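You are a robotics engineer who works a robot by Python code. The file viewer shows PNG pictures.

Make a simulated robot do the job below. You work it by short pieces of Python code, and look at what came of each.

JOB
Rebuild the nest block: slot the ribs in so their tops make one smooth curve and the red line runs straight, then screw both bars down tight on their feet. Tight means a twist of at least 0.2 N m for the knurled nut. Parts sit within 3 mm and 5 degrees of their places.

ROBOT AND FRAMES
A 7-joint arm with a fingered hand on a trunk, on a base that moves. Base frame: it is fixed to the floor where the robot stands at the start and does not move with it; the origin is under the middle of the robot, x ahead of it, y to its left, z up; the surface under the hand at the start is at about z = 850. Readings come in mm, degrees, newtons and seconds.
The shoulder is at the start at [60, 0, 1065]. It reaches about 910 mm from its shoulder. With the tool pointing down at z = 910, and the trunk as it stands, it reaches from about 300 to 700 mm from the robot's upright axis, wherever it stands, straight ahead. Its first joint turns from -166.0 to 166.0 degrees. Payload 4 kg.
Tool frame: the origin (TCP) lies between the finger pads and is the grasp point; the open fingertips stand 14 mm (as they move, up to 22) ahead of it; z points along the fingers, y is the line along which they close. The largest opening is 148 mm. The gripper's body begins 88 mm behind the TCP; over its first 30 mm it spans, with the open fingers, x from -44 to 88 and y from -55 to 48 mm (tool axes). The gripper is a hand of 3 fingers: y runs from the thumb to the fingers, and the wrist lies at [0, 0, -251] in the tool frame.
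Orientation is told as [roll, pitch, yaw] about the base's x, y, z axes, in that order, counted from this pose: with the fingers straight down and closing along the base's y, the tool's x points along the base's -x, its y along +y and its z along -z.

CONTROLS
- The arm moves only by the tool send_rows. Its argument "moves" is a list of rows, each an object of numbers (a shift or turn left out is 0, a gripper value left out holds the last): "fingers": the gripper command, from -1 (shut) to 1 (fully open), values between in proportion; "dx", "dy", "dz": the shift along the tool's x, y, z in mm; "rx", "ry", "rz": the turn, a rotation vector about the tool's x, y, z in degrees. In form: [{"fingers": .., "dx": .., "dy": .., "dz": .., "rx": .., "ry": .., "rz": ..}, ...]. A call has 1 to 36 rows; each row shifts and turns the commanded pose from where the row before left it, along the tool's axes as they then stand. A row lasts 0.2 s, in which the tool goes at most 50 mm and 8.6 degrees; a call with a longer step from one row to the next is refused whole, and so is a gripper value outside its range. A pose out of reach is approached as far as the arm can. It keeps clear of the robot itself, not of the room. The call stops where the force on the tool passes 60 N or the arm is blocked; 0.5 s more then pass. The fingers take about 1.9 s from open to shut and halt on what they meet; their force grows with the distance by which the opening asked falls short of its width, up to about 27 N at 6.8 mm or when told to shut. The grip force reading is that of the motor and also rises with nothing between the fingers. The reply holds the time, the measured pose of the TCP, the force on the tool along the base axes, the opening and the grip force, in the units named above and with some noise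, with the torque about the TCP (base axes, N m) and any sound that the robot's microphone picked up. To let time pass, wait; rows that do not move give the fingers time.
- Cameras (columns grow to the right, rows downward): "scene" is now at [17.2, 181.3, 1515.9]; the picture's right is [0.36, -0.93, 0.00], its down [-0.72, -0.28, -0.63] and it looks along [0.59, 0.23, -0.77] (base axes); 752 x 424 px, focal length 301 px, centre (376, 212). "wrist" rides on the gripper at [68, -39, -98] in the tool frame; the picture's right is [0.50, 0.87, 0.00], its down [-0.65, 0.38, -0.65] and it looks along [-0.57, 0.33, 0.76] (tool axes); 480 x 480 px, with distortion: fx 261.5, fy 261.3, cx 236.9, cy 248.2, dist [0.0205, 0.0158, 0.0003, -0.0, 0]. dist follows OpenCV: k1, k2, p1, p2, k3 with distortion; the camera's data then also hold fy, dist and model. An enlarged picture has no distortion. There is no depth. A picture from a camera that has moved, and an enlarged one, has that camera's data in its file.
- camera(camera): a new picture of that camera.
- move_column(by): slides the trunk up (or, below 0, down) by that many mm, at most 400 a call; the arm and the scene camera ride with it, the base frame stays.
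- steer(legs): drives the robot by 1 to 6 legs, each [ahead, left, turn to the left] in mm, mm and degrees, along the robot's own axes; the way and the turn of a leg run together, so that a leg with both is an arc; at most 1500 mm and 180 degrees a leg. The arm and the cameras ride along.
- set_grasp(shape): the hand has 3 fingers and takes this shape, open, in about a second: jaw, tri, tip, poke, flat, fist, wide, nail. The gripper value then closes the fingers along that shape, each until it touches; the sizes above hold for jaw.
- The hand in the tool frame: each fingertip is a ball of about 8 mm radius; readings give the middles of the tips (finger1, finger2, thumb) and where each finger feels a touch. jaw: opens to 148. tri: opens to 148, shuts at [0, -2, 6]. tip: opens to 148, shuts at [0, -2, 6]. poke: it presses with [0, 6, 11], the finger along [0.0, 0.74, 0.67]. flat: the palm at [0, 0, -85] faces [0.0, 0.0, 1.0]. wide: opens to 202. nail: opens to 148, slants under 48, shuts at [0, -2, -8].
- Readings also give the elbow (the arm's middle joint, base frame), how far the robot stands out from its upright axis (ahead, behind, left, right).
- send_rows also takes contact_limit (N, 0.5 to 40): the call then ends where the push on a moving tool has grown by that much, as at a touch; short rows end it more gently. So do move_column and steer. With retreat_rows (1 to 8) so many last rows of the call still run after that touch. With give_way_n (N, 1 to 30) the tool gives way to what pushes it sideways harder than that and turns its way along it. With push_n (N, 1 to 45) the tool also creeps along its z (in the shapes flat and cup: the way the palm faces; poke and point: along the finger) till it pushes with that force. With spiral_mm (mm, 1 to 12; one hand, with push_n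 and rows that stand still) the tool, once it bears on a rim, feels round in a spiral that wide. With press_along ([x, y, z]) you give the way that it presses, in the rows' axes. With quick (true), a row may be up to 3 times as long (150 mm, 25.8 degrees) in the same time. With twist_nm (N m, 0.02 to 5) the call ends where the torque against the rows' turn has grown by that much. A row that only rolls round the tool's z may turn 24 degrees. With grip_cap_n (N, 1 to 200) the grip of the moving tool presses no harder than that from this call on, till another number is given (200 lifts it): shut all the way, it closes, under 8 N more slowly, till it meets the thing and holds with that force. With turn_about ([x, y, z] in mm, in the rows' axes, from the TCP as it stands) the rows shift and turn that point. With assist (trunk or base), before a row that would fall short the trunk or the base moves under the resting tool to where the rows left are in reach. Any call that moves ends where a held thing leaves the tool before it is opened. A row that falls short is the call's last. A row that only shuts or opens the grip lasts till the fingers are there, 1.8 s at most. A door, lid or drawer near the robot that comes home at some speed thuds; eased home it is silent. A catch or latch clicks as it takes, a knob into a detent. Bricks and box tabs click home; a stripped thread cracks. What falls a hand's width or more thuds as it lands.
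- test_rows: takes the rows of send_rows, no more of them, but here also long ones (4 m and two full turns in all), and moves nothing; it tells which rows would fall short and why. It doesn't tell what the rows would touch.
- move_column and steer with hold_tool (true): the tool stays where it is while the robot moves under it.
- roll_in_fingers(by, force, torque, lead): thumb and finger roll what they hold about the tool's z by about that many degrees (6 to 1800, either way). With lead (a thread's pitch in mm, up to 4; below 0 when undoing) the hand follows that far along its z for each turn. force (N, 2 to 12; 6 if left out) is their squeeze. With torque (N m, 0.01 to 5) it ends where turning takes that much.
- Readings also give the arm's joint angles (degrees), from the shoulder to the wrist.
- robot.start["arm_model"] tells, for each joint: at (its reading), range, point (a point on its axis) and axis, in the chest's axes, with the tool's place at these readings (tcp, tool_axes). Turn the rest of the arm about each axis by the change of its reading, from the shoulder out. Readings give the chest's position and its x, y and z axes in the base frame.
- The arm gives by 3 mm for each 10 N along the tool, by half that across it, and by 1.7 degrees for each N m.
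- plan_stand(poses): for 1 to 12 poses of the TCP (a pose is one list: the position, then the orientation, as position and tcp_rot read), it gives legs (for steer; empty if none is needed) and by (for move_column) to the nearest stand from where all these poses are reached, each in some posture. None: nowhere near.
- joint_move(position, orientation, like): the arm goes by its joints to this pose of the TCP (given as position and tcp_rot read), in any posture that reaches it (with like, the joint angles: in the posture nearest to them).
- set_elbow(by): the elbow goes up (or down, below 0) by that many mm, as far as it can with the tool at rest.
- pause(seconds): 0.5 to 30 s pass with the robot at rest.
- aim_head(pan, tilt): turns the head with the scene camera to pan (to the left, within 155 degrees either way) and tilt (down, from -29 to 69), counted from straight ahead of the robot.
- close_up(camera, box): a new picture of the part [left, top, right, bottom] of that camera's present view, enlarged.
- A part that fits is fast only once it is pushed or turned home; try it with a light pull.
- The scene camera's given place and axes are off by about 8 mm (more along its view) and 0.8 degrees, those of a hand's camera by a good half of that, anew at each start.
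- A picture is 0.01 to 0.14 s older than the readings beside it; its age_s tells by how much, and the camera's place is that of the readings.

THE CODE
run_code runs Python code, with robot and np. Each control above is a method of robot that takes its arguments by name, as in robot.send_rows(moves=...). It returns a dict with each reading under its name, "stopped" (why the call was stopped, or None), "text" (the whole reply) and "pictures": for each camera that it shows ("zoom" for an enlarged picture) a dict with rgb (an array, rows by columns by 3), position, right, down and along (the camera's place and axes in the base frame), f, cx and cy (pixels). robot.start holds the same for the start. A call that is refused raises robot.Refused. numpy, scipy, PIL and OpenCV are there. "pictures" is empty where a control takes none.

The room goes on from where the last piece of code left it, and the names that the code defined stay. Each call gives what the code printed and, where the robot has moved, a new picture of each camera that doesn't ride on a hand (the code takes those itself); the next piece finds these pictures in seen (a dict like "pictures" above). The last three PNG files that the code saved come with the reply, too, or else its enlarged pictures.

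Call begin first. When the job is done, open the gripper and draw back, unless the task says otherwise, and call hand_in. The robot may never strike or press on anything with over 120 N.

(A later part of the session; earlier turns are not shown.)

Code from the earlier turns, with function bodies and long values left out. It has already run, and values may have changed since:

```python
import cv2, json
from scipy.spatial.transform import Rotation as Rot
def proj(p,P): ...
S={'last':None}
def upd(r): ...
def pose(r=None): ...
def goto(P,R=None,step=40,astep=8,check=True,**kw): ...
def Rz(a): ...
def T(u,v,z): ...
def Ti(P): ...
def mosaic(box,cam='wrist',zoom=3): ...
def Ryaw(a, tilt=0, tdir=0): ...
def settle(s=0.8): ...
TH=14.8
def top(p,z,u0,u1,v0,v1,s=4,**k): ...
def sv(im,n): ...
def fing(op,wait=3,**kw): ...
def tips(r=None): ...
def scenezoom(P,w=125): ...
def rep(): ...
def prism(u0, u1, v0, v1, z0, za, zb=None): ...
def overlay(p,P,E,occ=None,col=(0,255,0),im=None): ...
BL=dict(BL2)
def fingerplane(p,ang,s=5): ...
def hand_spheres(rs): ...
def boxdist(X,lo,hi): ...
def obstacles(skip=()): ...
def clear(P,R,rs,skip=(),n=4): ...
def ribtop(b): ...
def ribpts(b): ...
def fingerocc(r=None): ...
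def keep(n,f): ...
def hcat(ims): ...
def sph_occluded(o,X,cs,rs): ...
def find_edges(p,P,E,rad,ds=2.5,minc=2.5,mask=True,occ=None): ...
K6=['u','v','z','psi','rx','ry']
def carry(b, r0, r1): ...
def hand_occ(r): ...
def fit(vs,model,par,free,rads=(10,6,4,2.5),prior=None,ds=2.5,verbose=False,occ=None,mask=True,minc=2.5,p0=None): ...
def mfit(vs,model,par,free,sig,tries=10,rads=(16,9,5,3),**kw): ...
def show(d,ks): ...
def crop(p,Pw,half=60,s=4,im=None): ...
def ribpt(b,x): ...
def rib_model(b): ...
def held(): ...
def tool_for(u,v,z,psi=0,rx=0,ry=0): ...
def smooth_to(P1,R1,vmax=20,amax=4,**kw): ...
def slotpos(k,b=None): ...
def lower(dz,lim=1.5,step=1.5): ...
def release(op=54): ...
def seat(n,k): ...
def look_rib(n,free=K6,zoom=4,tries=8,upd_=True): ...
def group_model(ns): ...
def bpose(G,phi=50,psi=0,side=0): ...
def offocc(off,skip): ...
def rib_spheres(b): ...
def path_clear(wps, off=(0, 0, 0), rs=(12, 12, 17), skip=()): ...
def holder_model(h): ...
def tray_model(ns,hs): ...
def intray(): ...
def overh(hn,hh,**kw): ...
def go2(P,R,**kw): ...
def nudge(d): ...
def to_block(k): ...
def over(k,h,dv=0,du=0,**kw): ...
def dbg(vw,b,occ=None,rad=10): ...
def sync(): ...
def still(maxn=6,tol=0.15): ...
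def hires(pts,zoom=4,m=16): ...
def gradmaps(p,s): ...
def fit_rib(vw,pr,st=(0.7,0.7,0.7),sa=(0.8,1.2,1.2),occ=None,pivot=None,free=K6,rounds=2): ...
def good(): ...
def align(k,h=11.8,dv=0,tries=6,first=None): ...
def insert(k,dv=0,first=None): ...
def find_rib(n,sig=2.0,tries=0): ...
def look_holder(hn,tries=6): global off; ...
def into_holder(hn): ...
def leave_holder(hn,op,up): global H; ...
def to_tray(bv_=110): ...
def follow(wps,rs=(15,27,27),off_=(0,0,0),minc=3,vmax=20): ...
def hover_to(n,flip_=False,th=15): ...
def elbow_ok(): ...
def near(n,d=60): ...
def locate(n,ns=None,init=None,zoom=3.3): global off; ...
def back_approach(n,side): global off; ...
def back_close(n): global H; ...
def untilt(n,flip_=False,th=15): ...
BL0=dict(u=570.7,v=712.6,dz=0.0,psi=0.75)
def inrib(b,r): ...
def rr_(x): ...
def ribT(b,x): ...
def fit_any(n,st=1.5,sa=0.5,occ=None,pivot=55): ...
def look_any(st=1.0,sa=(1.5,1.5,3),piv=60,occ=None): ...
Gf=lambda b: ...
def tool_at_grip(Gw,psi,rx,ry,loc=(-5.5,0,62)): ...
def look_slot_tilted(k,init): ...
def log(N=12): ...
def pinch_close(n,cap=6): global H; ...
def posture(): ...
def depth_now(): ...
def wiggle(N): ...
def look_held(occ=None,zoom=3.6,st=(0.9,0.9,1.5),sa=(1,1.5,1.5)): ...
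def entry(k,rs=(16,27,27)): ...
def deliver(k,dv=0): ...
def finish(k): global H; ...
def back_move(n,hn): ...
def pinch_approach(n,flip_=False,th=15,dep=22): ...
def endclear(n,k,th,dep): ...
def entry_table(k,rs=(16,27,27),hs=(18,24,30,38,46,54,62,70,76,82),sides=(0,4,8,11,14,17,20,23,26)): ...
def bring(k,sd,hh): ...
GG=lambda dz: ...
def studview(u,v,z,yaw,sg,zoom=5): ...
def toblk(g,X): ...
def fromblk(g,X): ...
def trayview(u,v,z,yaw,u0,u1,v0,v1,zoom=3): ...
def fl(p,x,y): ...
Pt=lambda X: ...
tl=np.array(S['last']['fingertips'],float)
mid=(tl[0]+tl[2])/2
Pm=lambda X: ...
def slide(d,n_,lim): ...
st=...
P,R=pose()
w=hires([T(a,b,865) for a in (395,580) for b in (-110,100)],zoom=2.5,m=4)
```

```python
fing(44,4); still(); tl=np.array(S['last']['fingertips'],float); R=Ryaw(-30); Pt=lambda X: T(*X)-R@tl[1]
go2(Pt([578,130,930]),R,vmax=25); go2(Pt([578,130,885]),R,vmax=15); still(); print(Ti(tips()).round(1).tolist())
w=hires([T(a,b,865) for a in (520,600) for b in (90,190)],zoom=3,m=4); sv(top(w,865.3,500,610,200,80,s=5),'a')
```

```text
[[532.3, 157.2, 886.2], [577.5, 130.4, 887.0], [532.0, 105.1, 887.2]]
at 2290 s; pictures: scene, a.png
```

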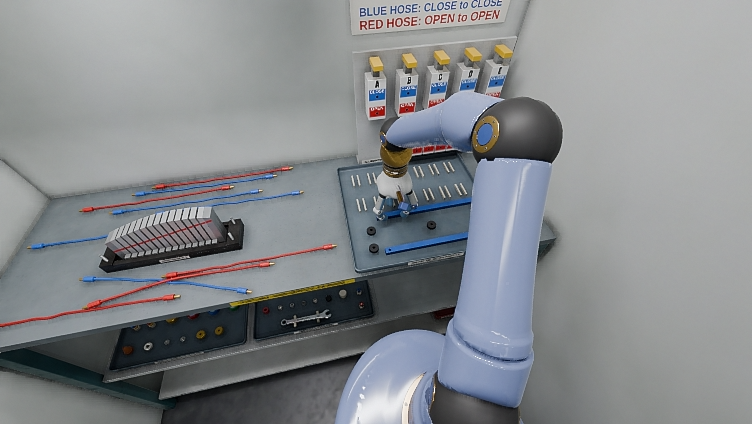

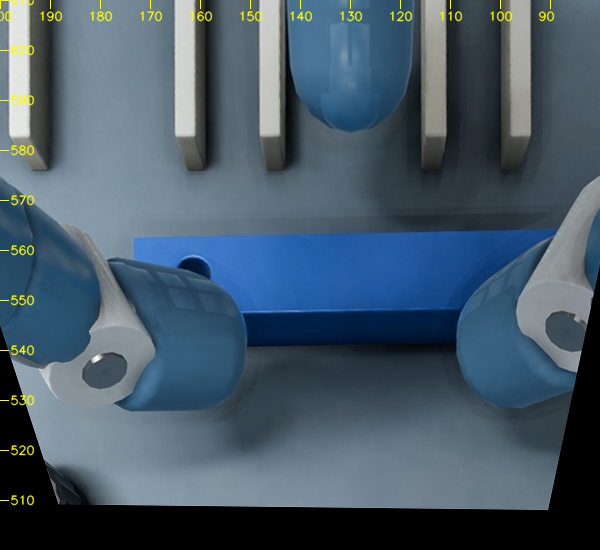

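```python
st=lower(22,lim=1.5,step=2.5); still(); rep()
if not st: slide([-15,0,0],8,5)
P,R=pose(); goto(P+T(3,0,2),R,step=2); P,R=pose(); smooth_to(P+[0,0,70],R); fing(120,4); still()
w=hires([T(a,b,865) for a in (490,600) for b in (70,230)],zoom=3,m=4); sv(top(w,865.3,480,610,230,50,s=4),'a')
```

```text
lowered 22.0 stop None F [-0.19  0.33 -0.21]
44.0 gf 0.1 F [0.1 0.2 0. ] tips [[533.2, 158.0, 864.2], [578.5, 131.2, 865.1], [532.9, 105.8, 865.3]] touch [None, None, None]
stop None
44.4 gf 0.1 F [0.3 0.1 0.1] tips [[518.1, 158.0, 863.8], [563.3, 130.8, 864.6], [517.7, 105.9, 864.9]] touch [None, [555.8, 130.6, 864.7], None]
at 2302 s; pictures: scene, a.png
```

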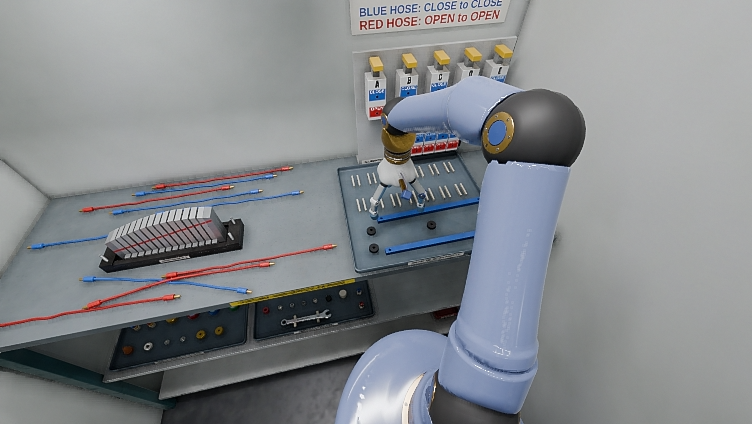

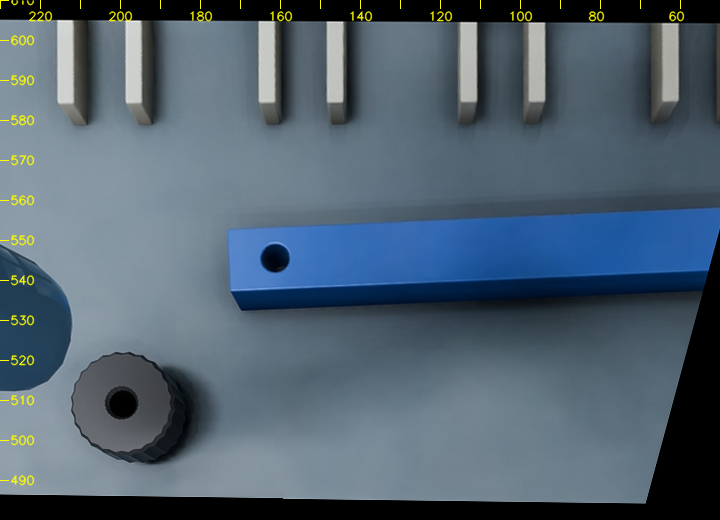

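```python
def bar_local(b):
    V=list(prism(-8,8,-312,12,0,12)); E=[(6,7),(2,3),(2,6),(3,7),(4,5),(0,1),(0,4),(1,5)]
    ys=[12,-15,-45,-80,-120,-170,-230,-312]
    for x in (-8,8):
        for z in (0,12):
            i0=len(V); V+=[[x,y,z] for y in ys]; E+=[(i0+i,i0+i+1) for i in range(len(ys)-1)]
    for y0 in (0,-300):
        i0=len(V); V+=[[3.75*np.cos(a),y0+3.75*np.sin(a),12] for a in np.arange(10)*np.pi/5]; E+=[(i0+i,i0+(i+1)%10) for i in range(10)]
    return np.array(V,float),E
BARV,BARE=bar_local(None)
def bar_R(b): return Rz(b['psi'])@Rot.from_euler('YX',[0,b['rx']],degrees=True).as_matrix()@Rot.from_euler('y',b['ry'],degrees=True).as_matrix()
def bar_model(b):
    return [(BARV@bar_R(b).T+np.array([b['u'],b['v'],b['z']]))@Rz(TH).T],[(0,i,j) for i,j in BARE]
def barpt(b,x): return bar_R(b)@np.array(x,float)+np.array([b['u'],b['v'],b['z']])
def inbar(b,X): return bar_R(b).T@(np.array(X,float)-np.array([b['u'],b['v'],b['z']]))
def find_bar(b,free=('u','v','z','psi'),sig=(1.5,1.5,1,0.5),L=110,zoom=4,prior=None,occ=None,tries=10):
    still(); vw=hires([T(*barpt(b,[x,y,z])) for x in (-12,12) for y in (16,-L) for z in (0,12)],zoom=zoom,m=8)
    f=mfit([vw],bar_model,b,list(free),list(sig),tries=tries,rads=(14,8,4,2.5),prior=prior or {'z':0.3},ds=2,occ=occ)
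    show(f,K6); S['im']=overlay(vw,*bar_model(f),occ=occ)[::-1,::-1]; S['vw']=vw; return f
BA=dict(u=545.5,v=161.3,z=853.5,psi=2.9,rx=0,ry=0)
def endpose(b,h,phi=6,rear=False,yc=1.5):
    r_=18.5/np.cos(np.radians(phi)); xc=16-r_*np.cos(np.radians(30-phi))
    R=Ryaw(b['psi']-60+(-phi if rear else phi)); X=barpt(b,[-xc if rear else xc,yc,h])
    return T(*X)-R@np.array([0,0,6.]),R
fing(34,3); go2(*endpose(BA,45),vmax=15); BA=find_bar(BA); go2(*endpose(BA,26),vmax=10); BA=find_bar(BA)
print([inbar(BA,x).round(1) for x in Ti(tips())]); sv(S['im'],'a')
```

```text
{'u': 547.23, 'v': 161.99, 'z': 848.54, 'psi': 2.48, 'rx': 0.0, 'ry': 0.0, 'med': 0.25, 'n': 126.0, 'N': 132.0, 'sc': 47.98}
{'u': 547.11, 'v': 162.39, 'z': 850.53, 'psi': 2.48, 'rx': 0.0, 'ry': 0.0, 'med': 0.2, 'n': 138.0, 'N': 148.0, 'sc': 49.27}
[array([-4.3, 27.4, 26.3]), array([20.7, -7.6, 27.8]), array([-22. , -12.2,  26.5])]
at 2310 s; pictures: scene, a.png
```

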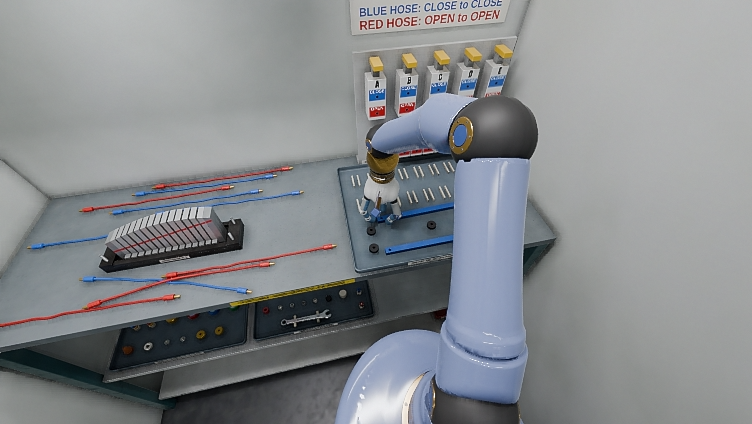

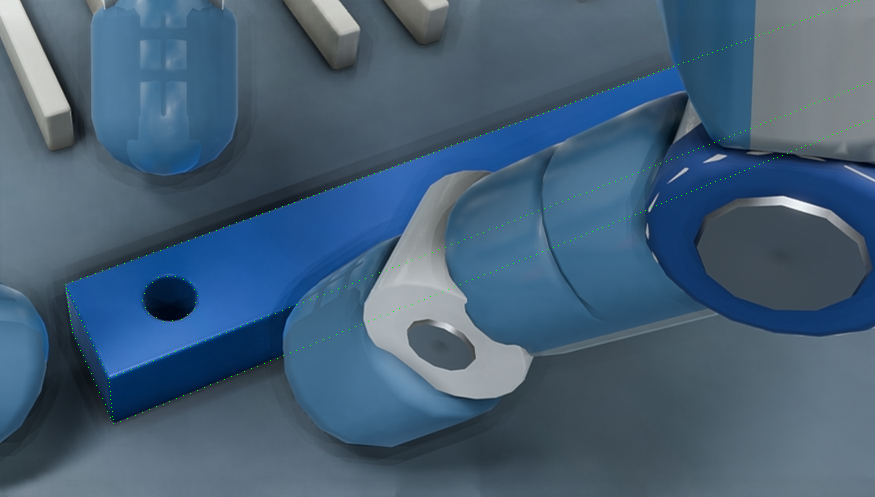

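```python
def bar_local(b):
    w,h,e,hr=b['w'],b['h'],b['e'],b['hr']; z0=0.15
    V=list(prism(-w,w,-300-e,e,z0,h)); E=[(6,7),(2,3),(2,6),(3,7),(4,5),(0,1),(0,4),(1,5)]
    ys=[e,-15,-45,-80,-120,-170,-230,-300-e]
    for x in (-w,w):
        for z in (z0,h):
            i0=len(V); V+=[[x,y,z] for y in ys]; E+=[(i0+i,i0+i+1) for i in range(len(ys)-1)]
    for y0 in (0,-300):
        i0=len(V); V+=[[hr*np.cos(a),y0+hr*np.sin(a),h] for a in np.arange(10)*np.pi/5]; E+=[(i0+i,i0+(i+1)%10) for i in range(10)]
    return np.array(V,float),E
def bar_model(b):
    V,E=bar_local(b); return [(V@bar_R(b).T+np.array([b['u'],b['v'],b['z']]))@Rz(TH).T],[(0,i,j) for i,j in E]
b0={**BA,'z':853.5,'u':545,'v':163.3,'w':7.8,'h':11.8,'e':11.8,'hr':3.6}
f=mfit([S['vw']],bar_model,b0,['u','v','psi','w','h','e','hr'],[.7,.7,.2,.1,.1,.1,.05],rads=(12,6,3,2),ds=1.5); show(f,['u','v','z','psi','w','h','e','hr']); BA=f
go2(*endpose(BA,13),vmax=5); BA=find_bar(BA); print([inbar(BA,x).round(1) for x in Ti(tips())])
st=lower(8,lim=1.5,step=1); BA=find_bar(BA); rep(); print([inbar(BA,x).round(1) for x in Ti(tips())]); sv(hcat([S['im'],S['wp']['rgb'][::-1,::-1]]),'a')
```

```text
{'u': 545.34, 'v': 163.02, 'z': 853.5, 'psi': 2.47, 'w': 7.82, 'h': 11.71, 'e': 11.85, 'hr': 3.66, 'med': 0.11, 'n': 165.0, 'N': 176.0, 'sc': 52.91}
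{'u': 545.94, 'v': 161.98, 'z': 851.93, 'psi': 2.38, 'rx': 0.0, 'ry': 0.0, 'med': 0.18, 'n': 150.0, 'N': 157.0, 'sc': 52.75}
[array([-4.6, 27.7, 12.3]), array([20.3, -7.4, 13.8]), array([-22.3, -11.9,  12.7])]
lowered 0.7 stop stopped in row 3: the force on the tool changed by as much as was asked; the commanded pose now lies on the row's line, as far along as the tool got F [-0.14 -0.09  0.53]
{'u': 545.44, 'v': 162.34, 'z': 851.53, 'psi': 2.56, 'rx': 0.0, 'ry': 0.0, 'med': 0.13, 'n': 152.0, 'N': 159.0, 'sc': 54.05}
34.0 gf 0.1 F [-0.2  0.2  0.8] tips [[541.2, 188.3, 863.6], [566.1, 155.0, 864.1], [523.7, 148.6, 863.1]] touch [None, None, None]
[array([-3.1, 26.1, 12.1]), array([20.3, -8.3, 12.6]), array([-22.4, -12.8,  11.5])]
at 2314 s; pictures: scene, a.png
```

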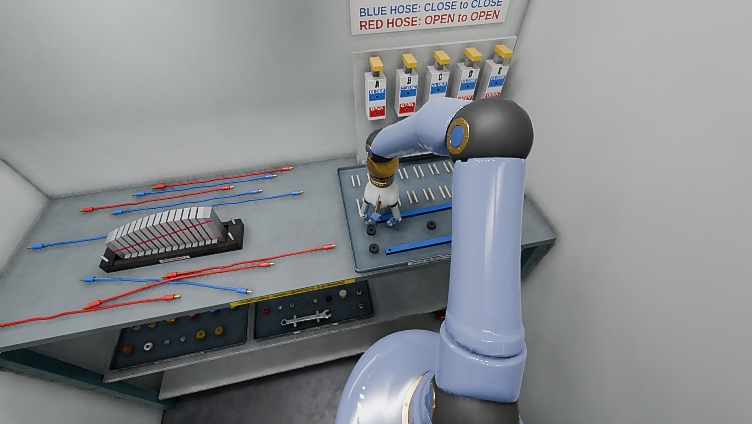

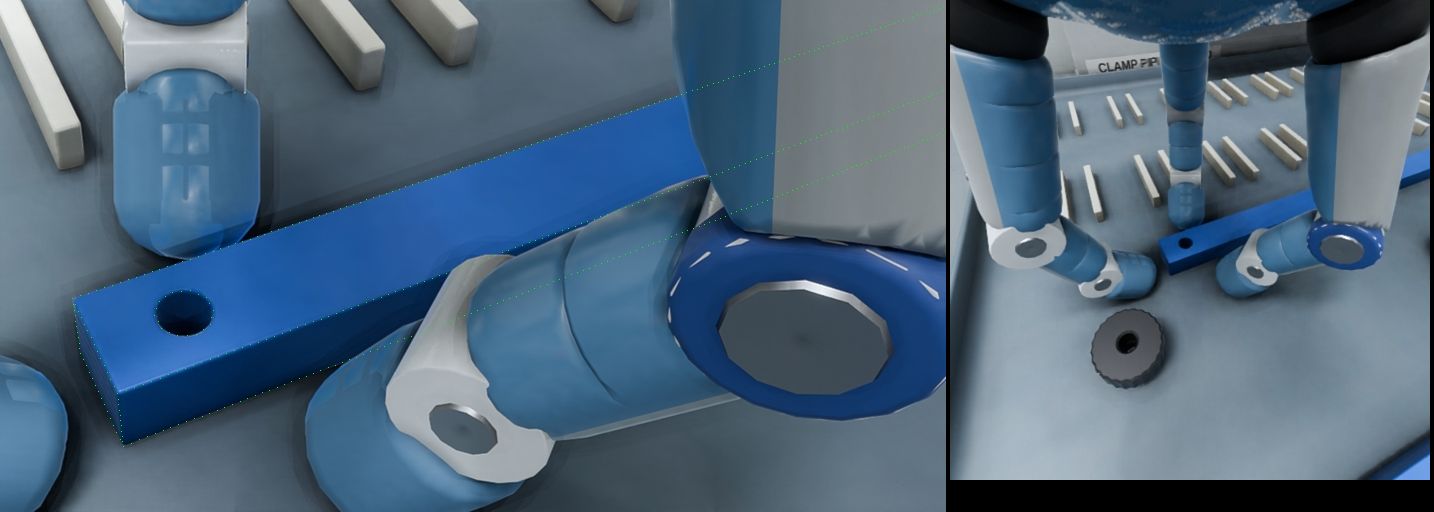

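```python
def barrep(b):
    r=S['last']; P,R=pose(); print('tips',[inbar(b,x).round(1).tolist() for x in Ti(tips())],'touch',[None if t is None else inbar(b,Ti(P+R@np.array(t))).round(1).tolist() for t in r.get('touch',[None]*3)],'gf',r['gripper_force'],'op',r['opening'],'F',Ti(r.get('mean force',r['force'])).round(2),'M',Ti(r['torque']).round(2))
fing(26,2,grip_cap_n=14); fing(5,6,grip_cap_n=14); settle(1); BA=find_bar(BA); barrep(BA); im0=S['im']
P,R=pose(); goto(P+[0,0,7],R,step=1.5); BA2=find_bar({**BA,'z':BA['z']+6},free=K6,sig=(1,1,1,.5,.7,1),prior={'z':0.3,'ry':0.2}); barrep(BA2); sv(hcat([im0,S['im']]),'a')
```

```text
{'u': 543.0, 'v': 161.06, 'z': 851.45, 'psi': 3.39, 'rx': 0.0, 'ry': 0.0, 'med': 0.3, 'n': 46.0, 'N': 54.0, 'sc': 18.4}
tips [[0.2, 14.9, 13.9], [14.8, -4.2, 13.4], [-13.1, -6.5, 13.5]] touch [[0.3, 8.4, 14.1], [9.1, -4.0, 12.9], [-7.5, -7.1, 12.6]] gf 13.9 op 21.6 F [ 0.27  0.58 -0.18] M [-0.02  0.01 -0.05]
{'u': 544.5, 'v': 162.0, 'z': 859.18, 'psi': 9.41, 'rx': 8.98, 'ry': -0.06, 'med': 0.19, 'n': 55.0, 'N': 62.0, 'sc': 22.16}
tips [[1.4, 13.1, 11.6], [12.9, -4.9, 14.1], [-13.8, -5.5, 12.7]] touch [[1.2, 8.9, 12.1], [7.7, -5.6, 14.0], [-7.4, -4.5, 12.5]] gf 14.3 op 21.4 F [-0.39  2.16 -0.93] M [ 0.06 -0.02 -0.02]
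at 2321 s; pictures: scene, a.png
```

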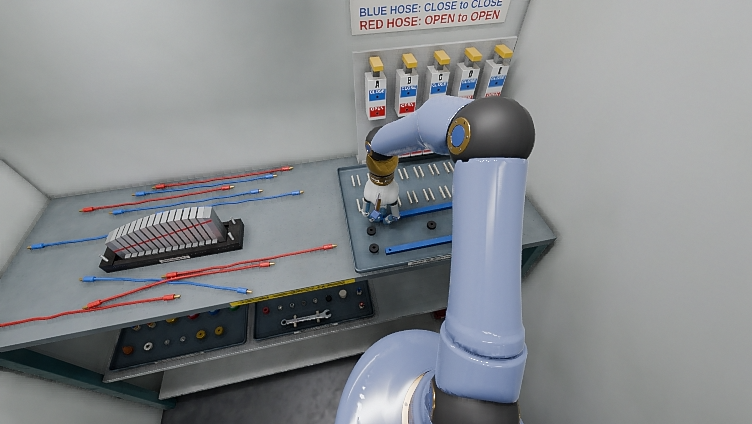

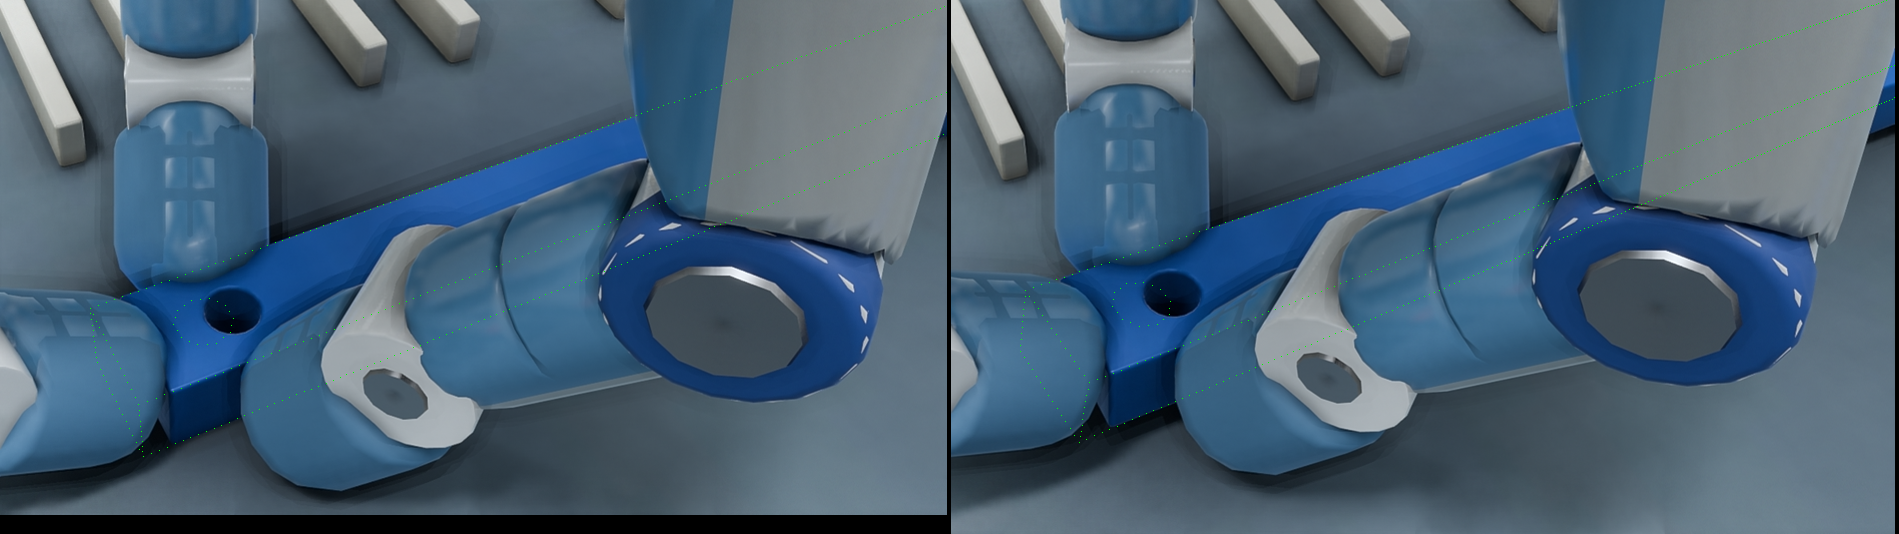

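```python
def fm(s=1.0):
    r=settle(s); print('F',Ti(r['mean force']).round(2),'M',Ti(r['torque']).round(3),'gf',r['gripper_force'],'op',r['opening'],'z',r['position'][2]); return r
P,R=pose(); goto(P+T(0,6,0),R,step=1.5); fm()
for i in range(3):
    P,R=pose(); goto(P+T(0,0,6),R,step=1.5); fm()
still(); rep(); z=scenezoom(T(550,10,860),w=150); sv(z['rgb'],'a')
w=hires([T(*barpt(BA,[x,y,z_])) for x in (-12,12) for y in (16,-110) for z_ in (10,45)],zoom=4,m=8); sv(w['rgb'][::-1,::-1],'b')
```

```text
F [-0.31 -0.16 -0.54] M [ 0.01  0.02 -0.02] gf 14.0 op 21.7 z 874.4
F [-0.24  0.27 -1.03] M [0.02 0.01 0.01] gf 13.8 op 21.6 z 882.3
F [-0.15  0.09 -0.99] M [ 0.06  0.   -0.03] gf 13.8 op 21.8 z 888.7
F [ 0.11 -0.27 -0.96] M [ 0.01 -0.    0.01] gf 14.4 op 22.4 z 894.0
22.1 gf 14.3 F [ 0.  -0.  -0.5] tips [[543.7, 181.0, 891.5], [558.0, 163.6, 890.8], [532.4, 160.4, 889.9]] touch [[544.1, 175.3, 890.8], [552.3, 163.3, 890.4], [536.9, 159.7, 889.5]]
at 2331 s; pictures: scene, a.png, b.png
```

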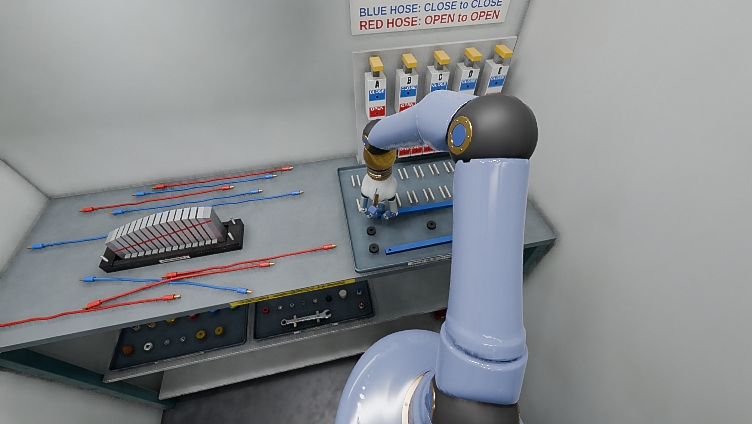

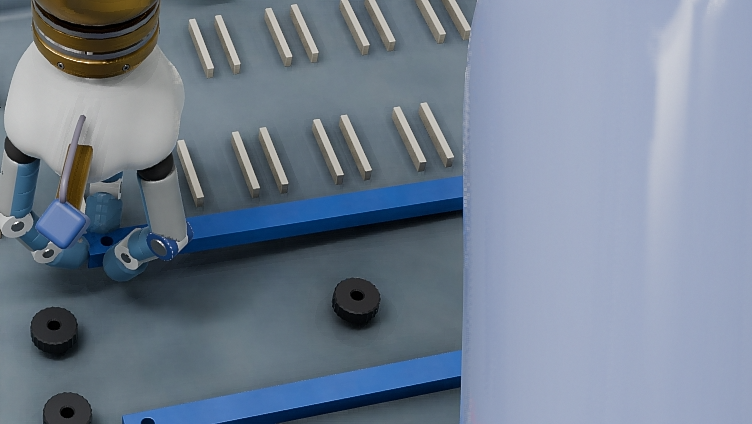

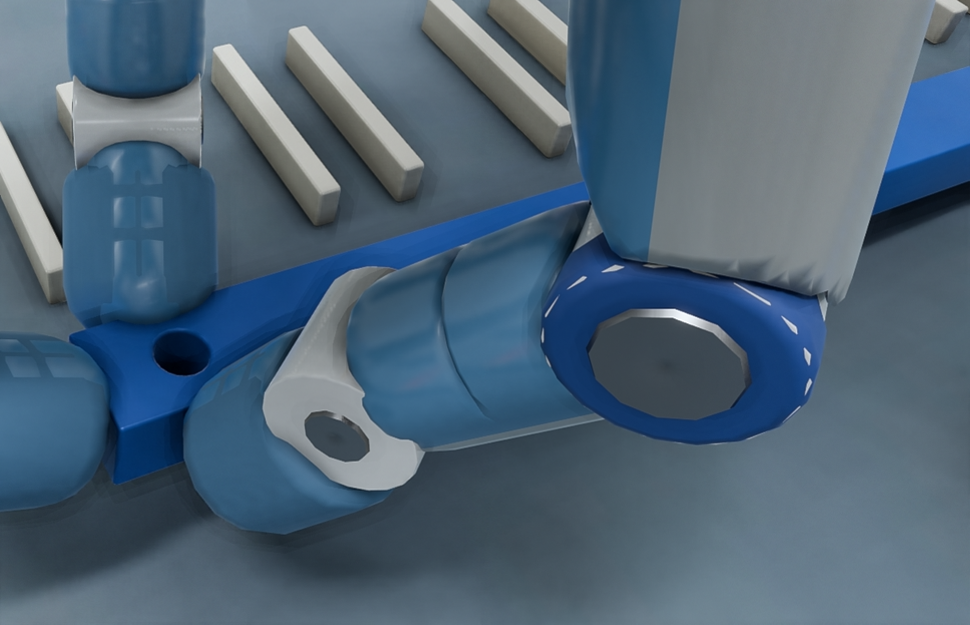

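```python
P,R=pose(); goto(P+T(0,6,-18),R,step=2); st=lower(12,lim=1.5,step=1); rep()
fing(36,4); P,R=pose(); goto(P+[0,0,30],R,step=4); fing(100,3,grip_cap_n=200); still()
BA=find_bar({**BA,'u':545,'v':170,'z':853,'psi':2.5,'rx':0,'ry':0},sig=(2,3,.5,.5),tries=16); sv(S['im'],'a')
```

```text
lowered 6.4 stop stopped in row 10: the force on the tool changed by as much as was asked; the commanded pose now lies on the row's line, as far along as the tool got F [-0.02 -0.54 -0.3 ]
22.0 gf 13.9 F [-0.  -0.5 -0.3] tips [[543.4, 188.4, 865.2], [557.8, 171.1, 864.9], [532.0, 167.0, 864.7]] touch [[544.0, 182.9, 865.9], [554.3, 170.2, 864.8], [536.6, 167.2, 864.5]]
{'u': 543.2, 'v': 169.55, 'z': 853.03, 'psi': 3.61, 'rx': 0.0, 'ry': 0.0, 'med': 0.11, 'n': 262.0, 'N': 269.0, 'sc': 80.14}
at 2343 s; pictures: scene, a.png
```

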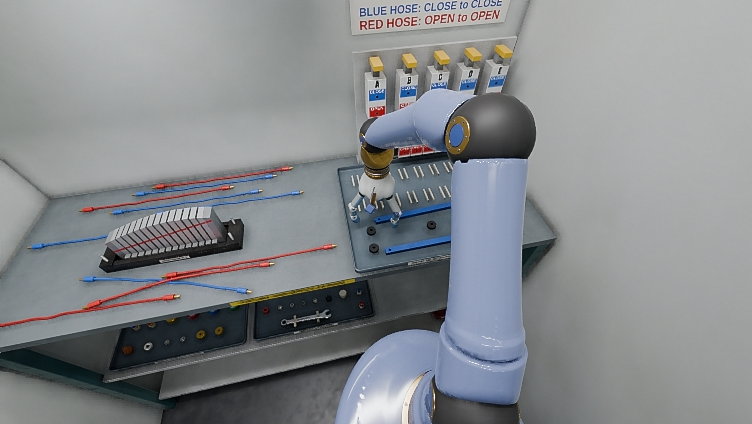

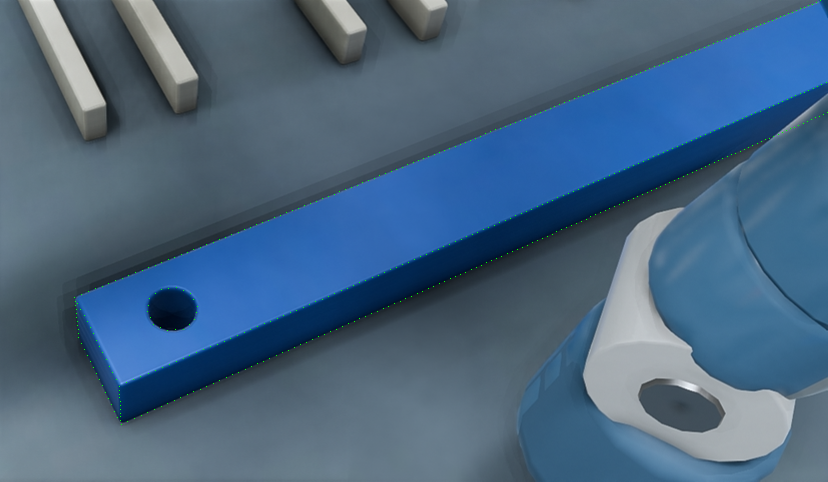

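```python
p=robot.camera(camera='scene')['pictures']['scene']; q=proj(p,np.array([T(u,v,853) for u in (400,760) for v in (500,960)]))
ms=mosaic([max(0,q[:,0].min()),max(0,q[:,1].min()),q[:,0].max(),q[:,1].max()],cam='scene',zoom=4.5)
im=top(ms,853,390,770,980,500,s=2.4)
for (du,sg) in ((-27,-1),(27,1)):
    c=fromblk({**BL,**BL0},[du,-149.7,0])
    for al in (15,20,25):
        e_=c+Rz(0.75-sg*al)@np.array([0,312,0.]); cv2.line(im,(int((980-c[1])*2.4),int((770-c[0])*2.4)),(int((980-e_[1])*2.4),int((770-e_[0])*2.4)),(0,255,0),1)
sv(im,'a')
```

```text
at 2343 s; pictures: a.png
```

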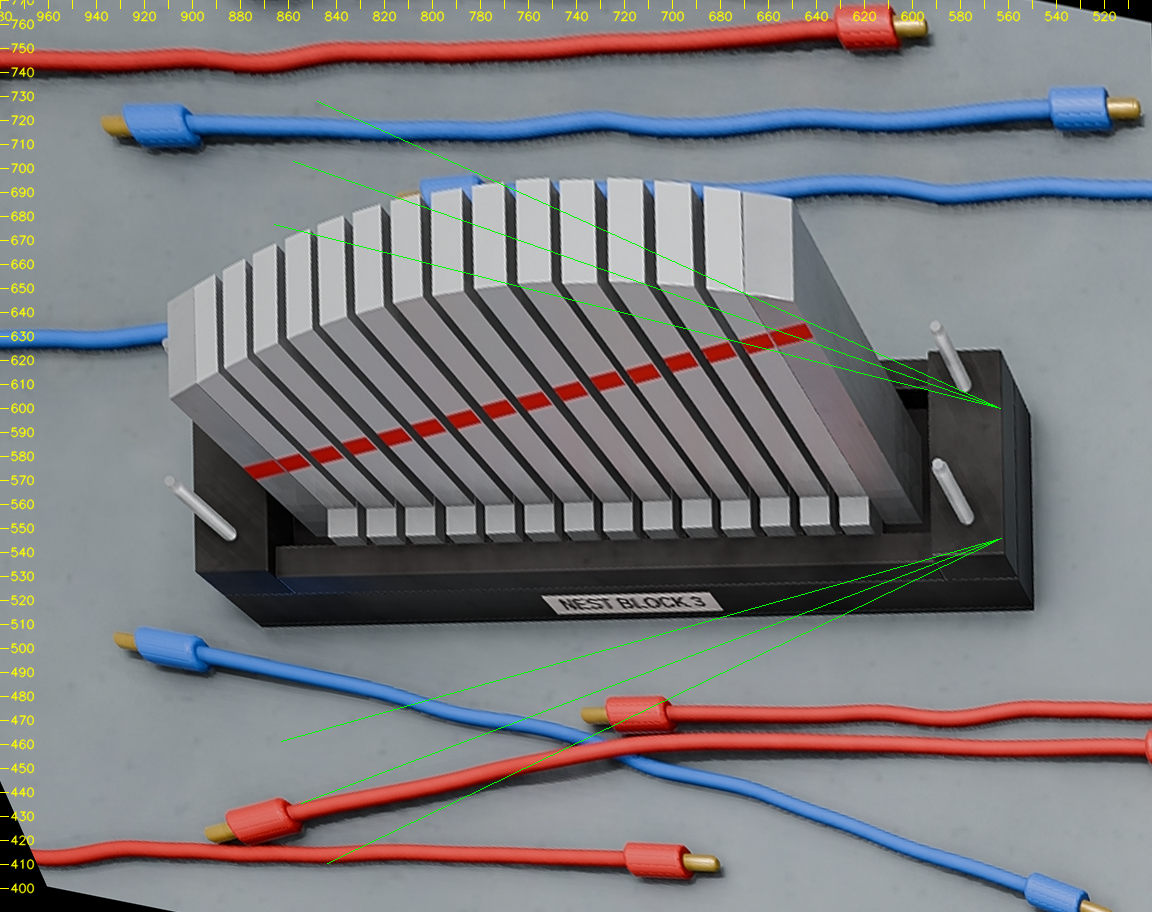

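```python
P,R=pose(); smooth_to(P+[0,0,40],R); fing(120,3)
BB={**BA,'u':438,'v':162,'z':853.5,'psi':1.1}
go2(T(460,140,950),Ryaw(-90),vmax=25,amax=6); go2(T(450,130,950),Ryaw(-149),vmax=25,amax=6); print(S['last']['joint angles'],elbow_ok())
BB=find_bar(BB,sig=(3,2,.3,.7),L=130,tries=16,prior={'z':1.0}); im0=S['im']
def midpose(b,h,rear=False,y=-150,a=6):
    R=Ryaw(b['psi']+(-90 if rear else -150)); X=barpt(b,[a if rear else -a,y,h]); return T(*X)-R@np.array([0,0,6.]),R
go2(*midpose(BB,60),vmax=20); fing(36,4); go2(*midpose(BB,26),vmax=10); still(); print(S['last']['joint angles'],elbow_ok())
def barview(b,y0,y1,zoom=4,m=8): return hires([T(*barpt(b,[x,y,z])) for x in (-14,14) for y in (y0,y1) for z in (0,12)],zoom=zoom,m=m)
vw=barview(BB,-100,-315); f=mfit([vw],bar_model,BB,['u','v','psi'],[1.5,1.5,.4],rads=(14,8,4,2.5),ds=2); show(f,K6)
sv(hcat([im0,overlay(vw,*bar_model(f))[::-1,::-1]]),'a'); sv(S['wp']['rgb'][::-1,::-1],'b')
```

```text
[11.3, 14.9, 10.7, 115.8, -3.7, 49.6, 58.9] [ 179.73  130.62 1384.9 ]
{'u': 440.31, 'v': 163.47, 'z': 852.47, 'psi': 1.06, 'rx': 0.0, 'ry': 0.0, 'med': 0.27, 'n': 274.0, 'N': 314.0, 'sc': 84.56}
[25.6, 23.7, 7.7, 117.2, -4.7, 39.1, 42.6] [ 211.69   84.84 1364.7 ]
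{'u': 439.63, 'v': 164.64, 'z': 852.47, 'psi': 1.07, 'rx': 0.0, 'ry': 0.0, 'med': 0.38, 'n': 351.0, 'N': 387.0, 'sc': 80.49}
at 2362 s; pictures: scene, a.png, b.png
```

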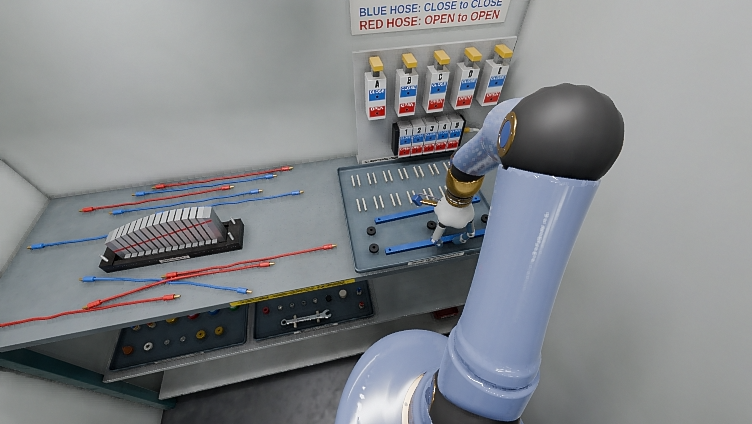

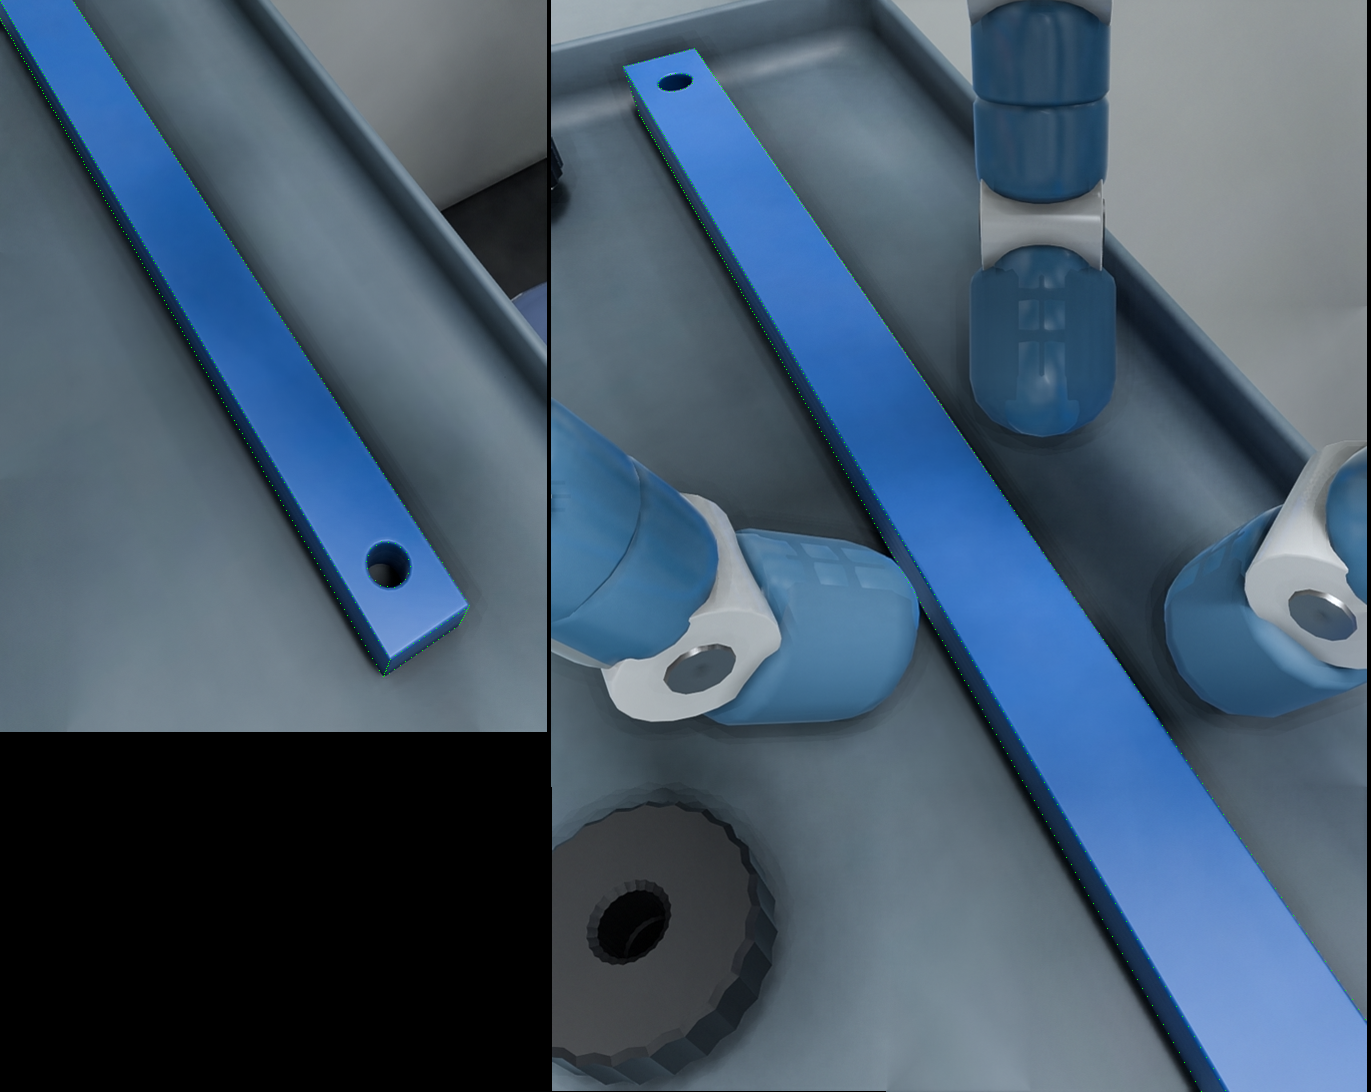

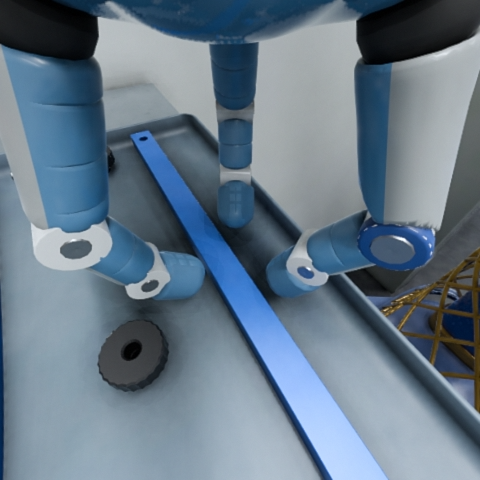

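```python
BB={**f,'v':163.8}
go2(*midpose(BB,15),vmax=6); still(); st=lower(8,lim=2,step=1); still(); barrep(BB)
def fitbar(b,free,sig,y0=-100,y1=-315,zoom=4,prior=None,occ=None,tries=10,vw=None):
    vw=vw or barview(b,y0,y1,zoom); f=mfit([vw],bar_model,b,list(free),list(sig),rads=(14,8,4,2.5),ds=2,prior=prior,occ=occ,tries=tries); show(f,K6)
    S['im']=overlay(vw,*bar_model(f),occ=occ)[::-1,::-1]; S['vw']=vw; return f
BB=fitbar(BB,K6[:5],(1,1,.7,.3,.2),prior={'v':1.0,'rx':2,'z':0.3}); barrep(BB)
fing(28,2,grip_cap_n=12); fing(5,6,grip_cap_n=12); settle(1); still()
BB=fitbar(BB,['u','v','psi'],(3,1,1),tries=16); barrep(BB); im0=S['im']; r0=S['last']
P,R=pose(); goto(P+[0,0,6],R,step=1.5); fm(1.5); still()
f=fitbar({**BB,'z':BB['z']+6},['u','z','psi','rx','ry'],(1,1,.4,.5,1),prior={'ry':0.3},tries=16); barrep(f); sv(hcat([im0,S['im']]),'a')
```

```text
lowered 4.0 stop stopped in row 7: the force on the tool changed by as much as was asked; the commanded pose now lies on the row's line, as far along as the tool got F [-0.01 -0.05  2.41]
tips [[19.4, -151.4, 10.7], [-19.9, -174.5, 10.9], [-20.1, -129.6, 10.5]] touch [[17.2, -152.3, 1.2], None, None] gf 0.1 op 36.5 F [-0.85  0.06  1.64] M [ 0.02 -0.05  0.01]
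{'u': 438.65, 'v': 163.1, 'z': 851.9, 'psi': 1.02, 'rx': 0.07, 'ry': 0.0, 'med': 0.42, 'n': 352.0, 'N': 390.0, 'sc': 80.23}
tips [[20.5, -150.7, 11.5], [-18.8, -173.8, 11.7], [-19.0, -129.0, 11.2]] touch [[18.3, -151.6, 2.0], None, None] gf 0.1 op 36.5 F [-0.85  0.06  1.64] M [ 0.02 -0.05  0.01]
{'u': 439.96, 'v': 163.18, 'z': 851.9, 'psi': 1.14, 'rx': 0.07, 'ry': 0.0, 'med': 0.33, 'n': 307.0, 'N': 352.0, 'sc': 76.25}
tips [[13.6, -149.2, 12.5], [-13.6, -161.5, 13.0], [-12.6, -137.5, 12.9]] touch [[9.1, -150.0, 11.7], [-7.7, -161.9, 13.1], [-7.5, -137.9, 12.6]] gf 12.1 op 23.8 F [0.09 0.11 0.19] M [-0.02  0.01 -0.06]
F [ 0.07 -0.14 -1.63] M [0.03 0.03 0.01] gf 11.4 op 23.7 z 874.9
{'u': 446.12, 'v': 163.18, 'z': 861.06, 'psi': 0.33, 'rx': -0.07, 'ry': 0.31, 'med': 0.9, 'n': 32.0, 'N': 54.0, 'sc': 17.76}
tips [[8.6, -150.4, 7.9], [-19.9, -155.2, 12.0], [-16.8, -139.9, 12.1]] touch [[2.0, -149.7, 8.5], [-12.7, -156.1, 10.2], [-10.6, -139.8, 10.8]] gf 12.3 op 23.8 F [ 0.17  0.09 -1.51] M [ 0.02 -0.03  0.  ]
at 2377 s; pictures: scene, a.png
```

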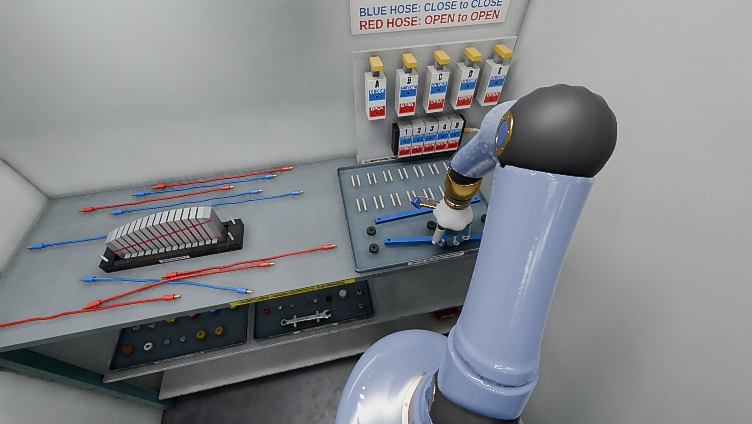

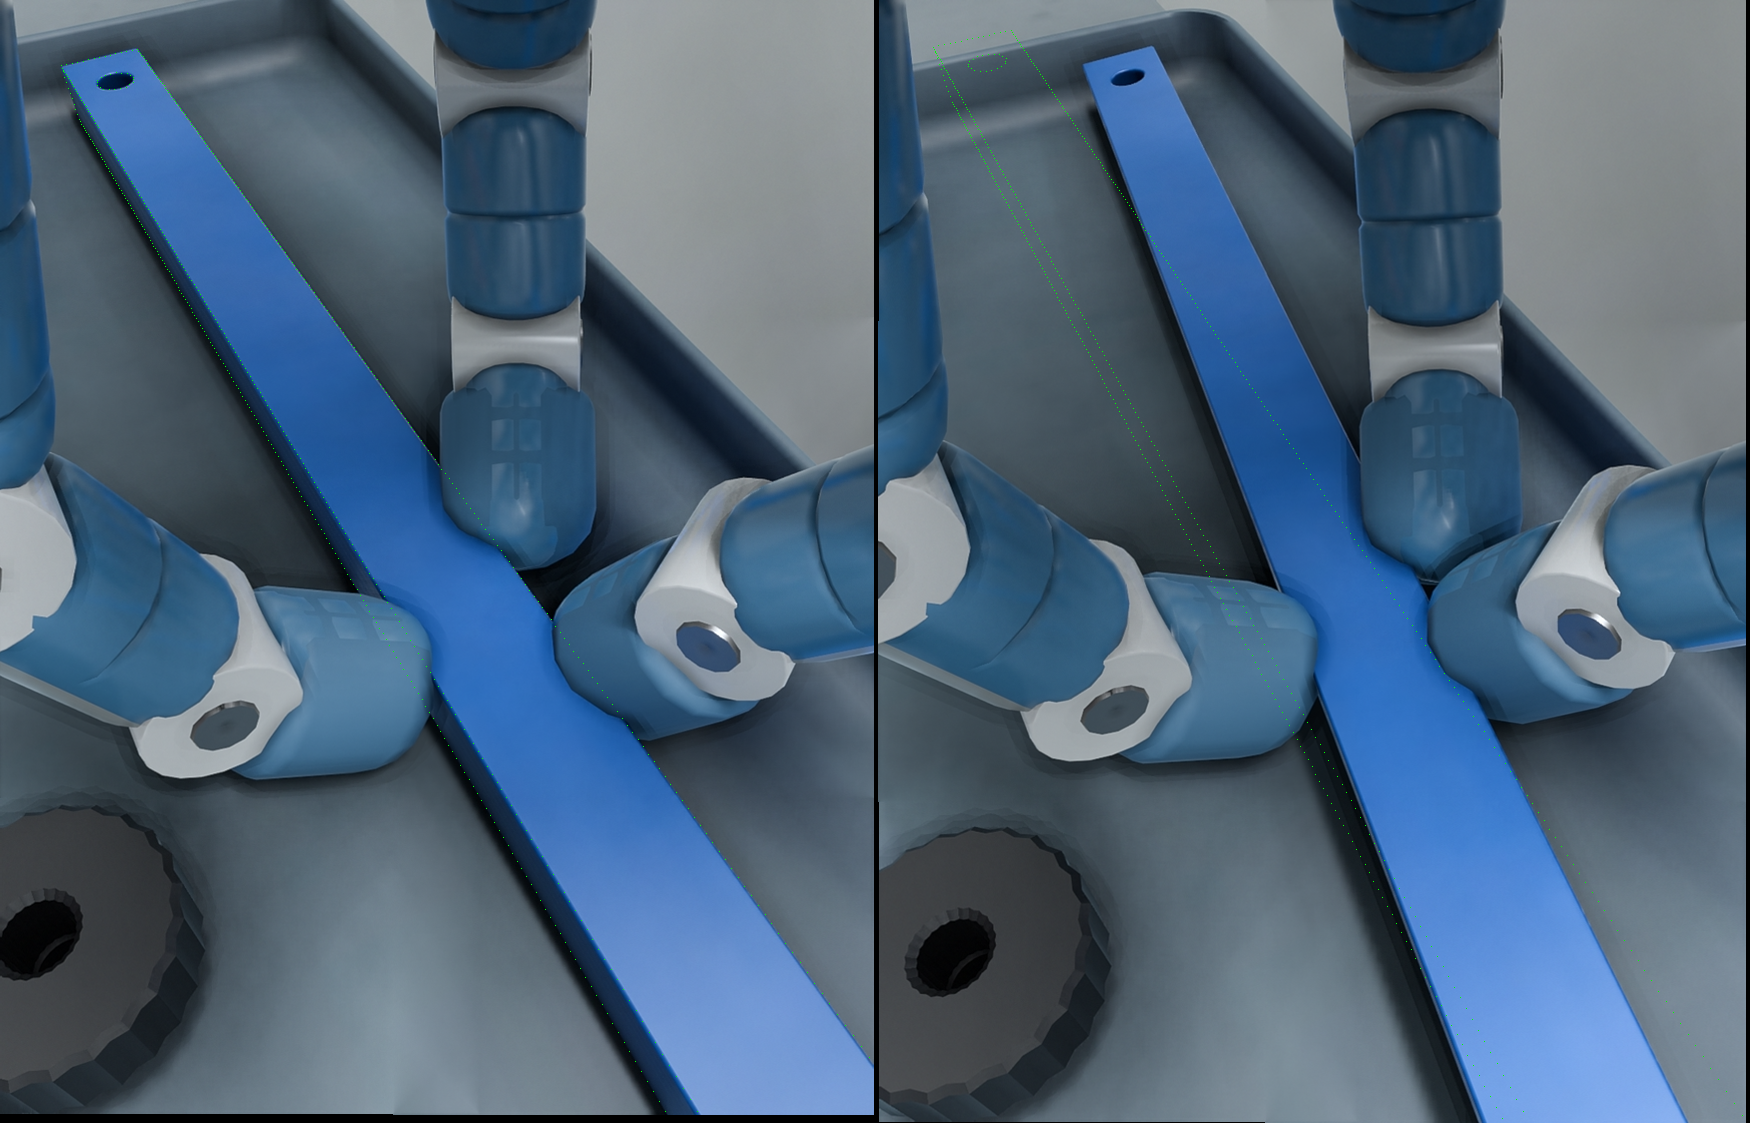

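```python
f=mfit([S['vw']],bar_model,{**BB,'u':464,'v':161,'z':BB['z']+5,'psi':-8,'ry':8},K6,[2,1,1,1,.5,4],rads=(20,12,7,4,2.5),ds=2,prior={'v':1.0,'ry':0.05},tries=30); show(f,K6); barrep(f)
sv(overlay(S['vw'],*bar_model(f))[::-1,::-1],'a')
```

```text
{'u': 462.12, 'v': 162.79, 'z': 864.98, 'psi': -7.97, 'rx': 2.19, 'ry': 6.67, 'med': 0.75, 'n': 232.0, 'N': 348.0, 'sc': 72.44}
tips [[13.1, -149.1, 11.5], [-14.7, -157.8, 12.8], [-13.8, -142.3, 12.4]] touch [[6.4, -149.4, 11.3], [-7.3, -157.8, 11.8], [-7.5, -141.3, 11.7]] gf 12.3 op 23.8 F [ 0.17  0.09 -1.51] M [ 0.02 -0.03  0.  ]
at 2377 s; pictures: a.png
```

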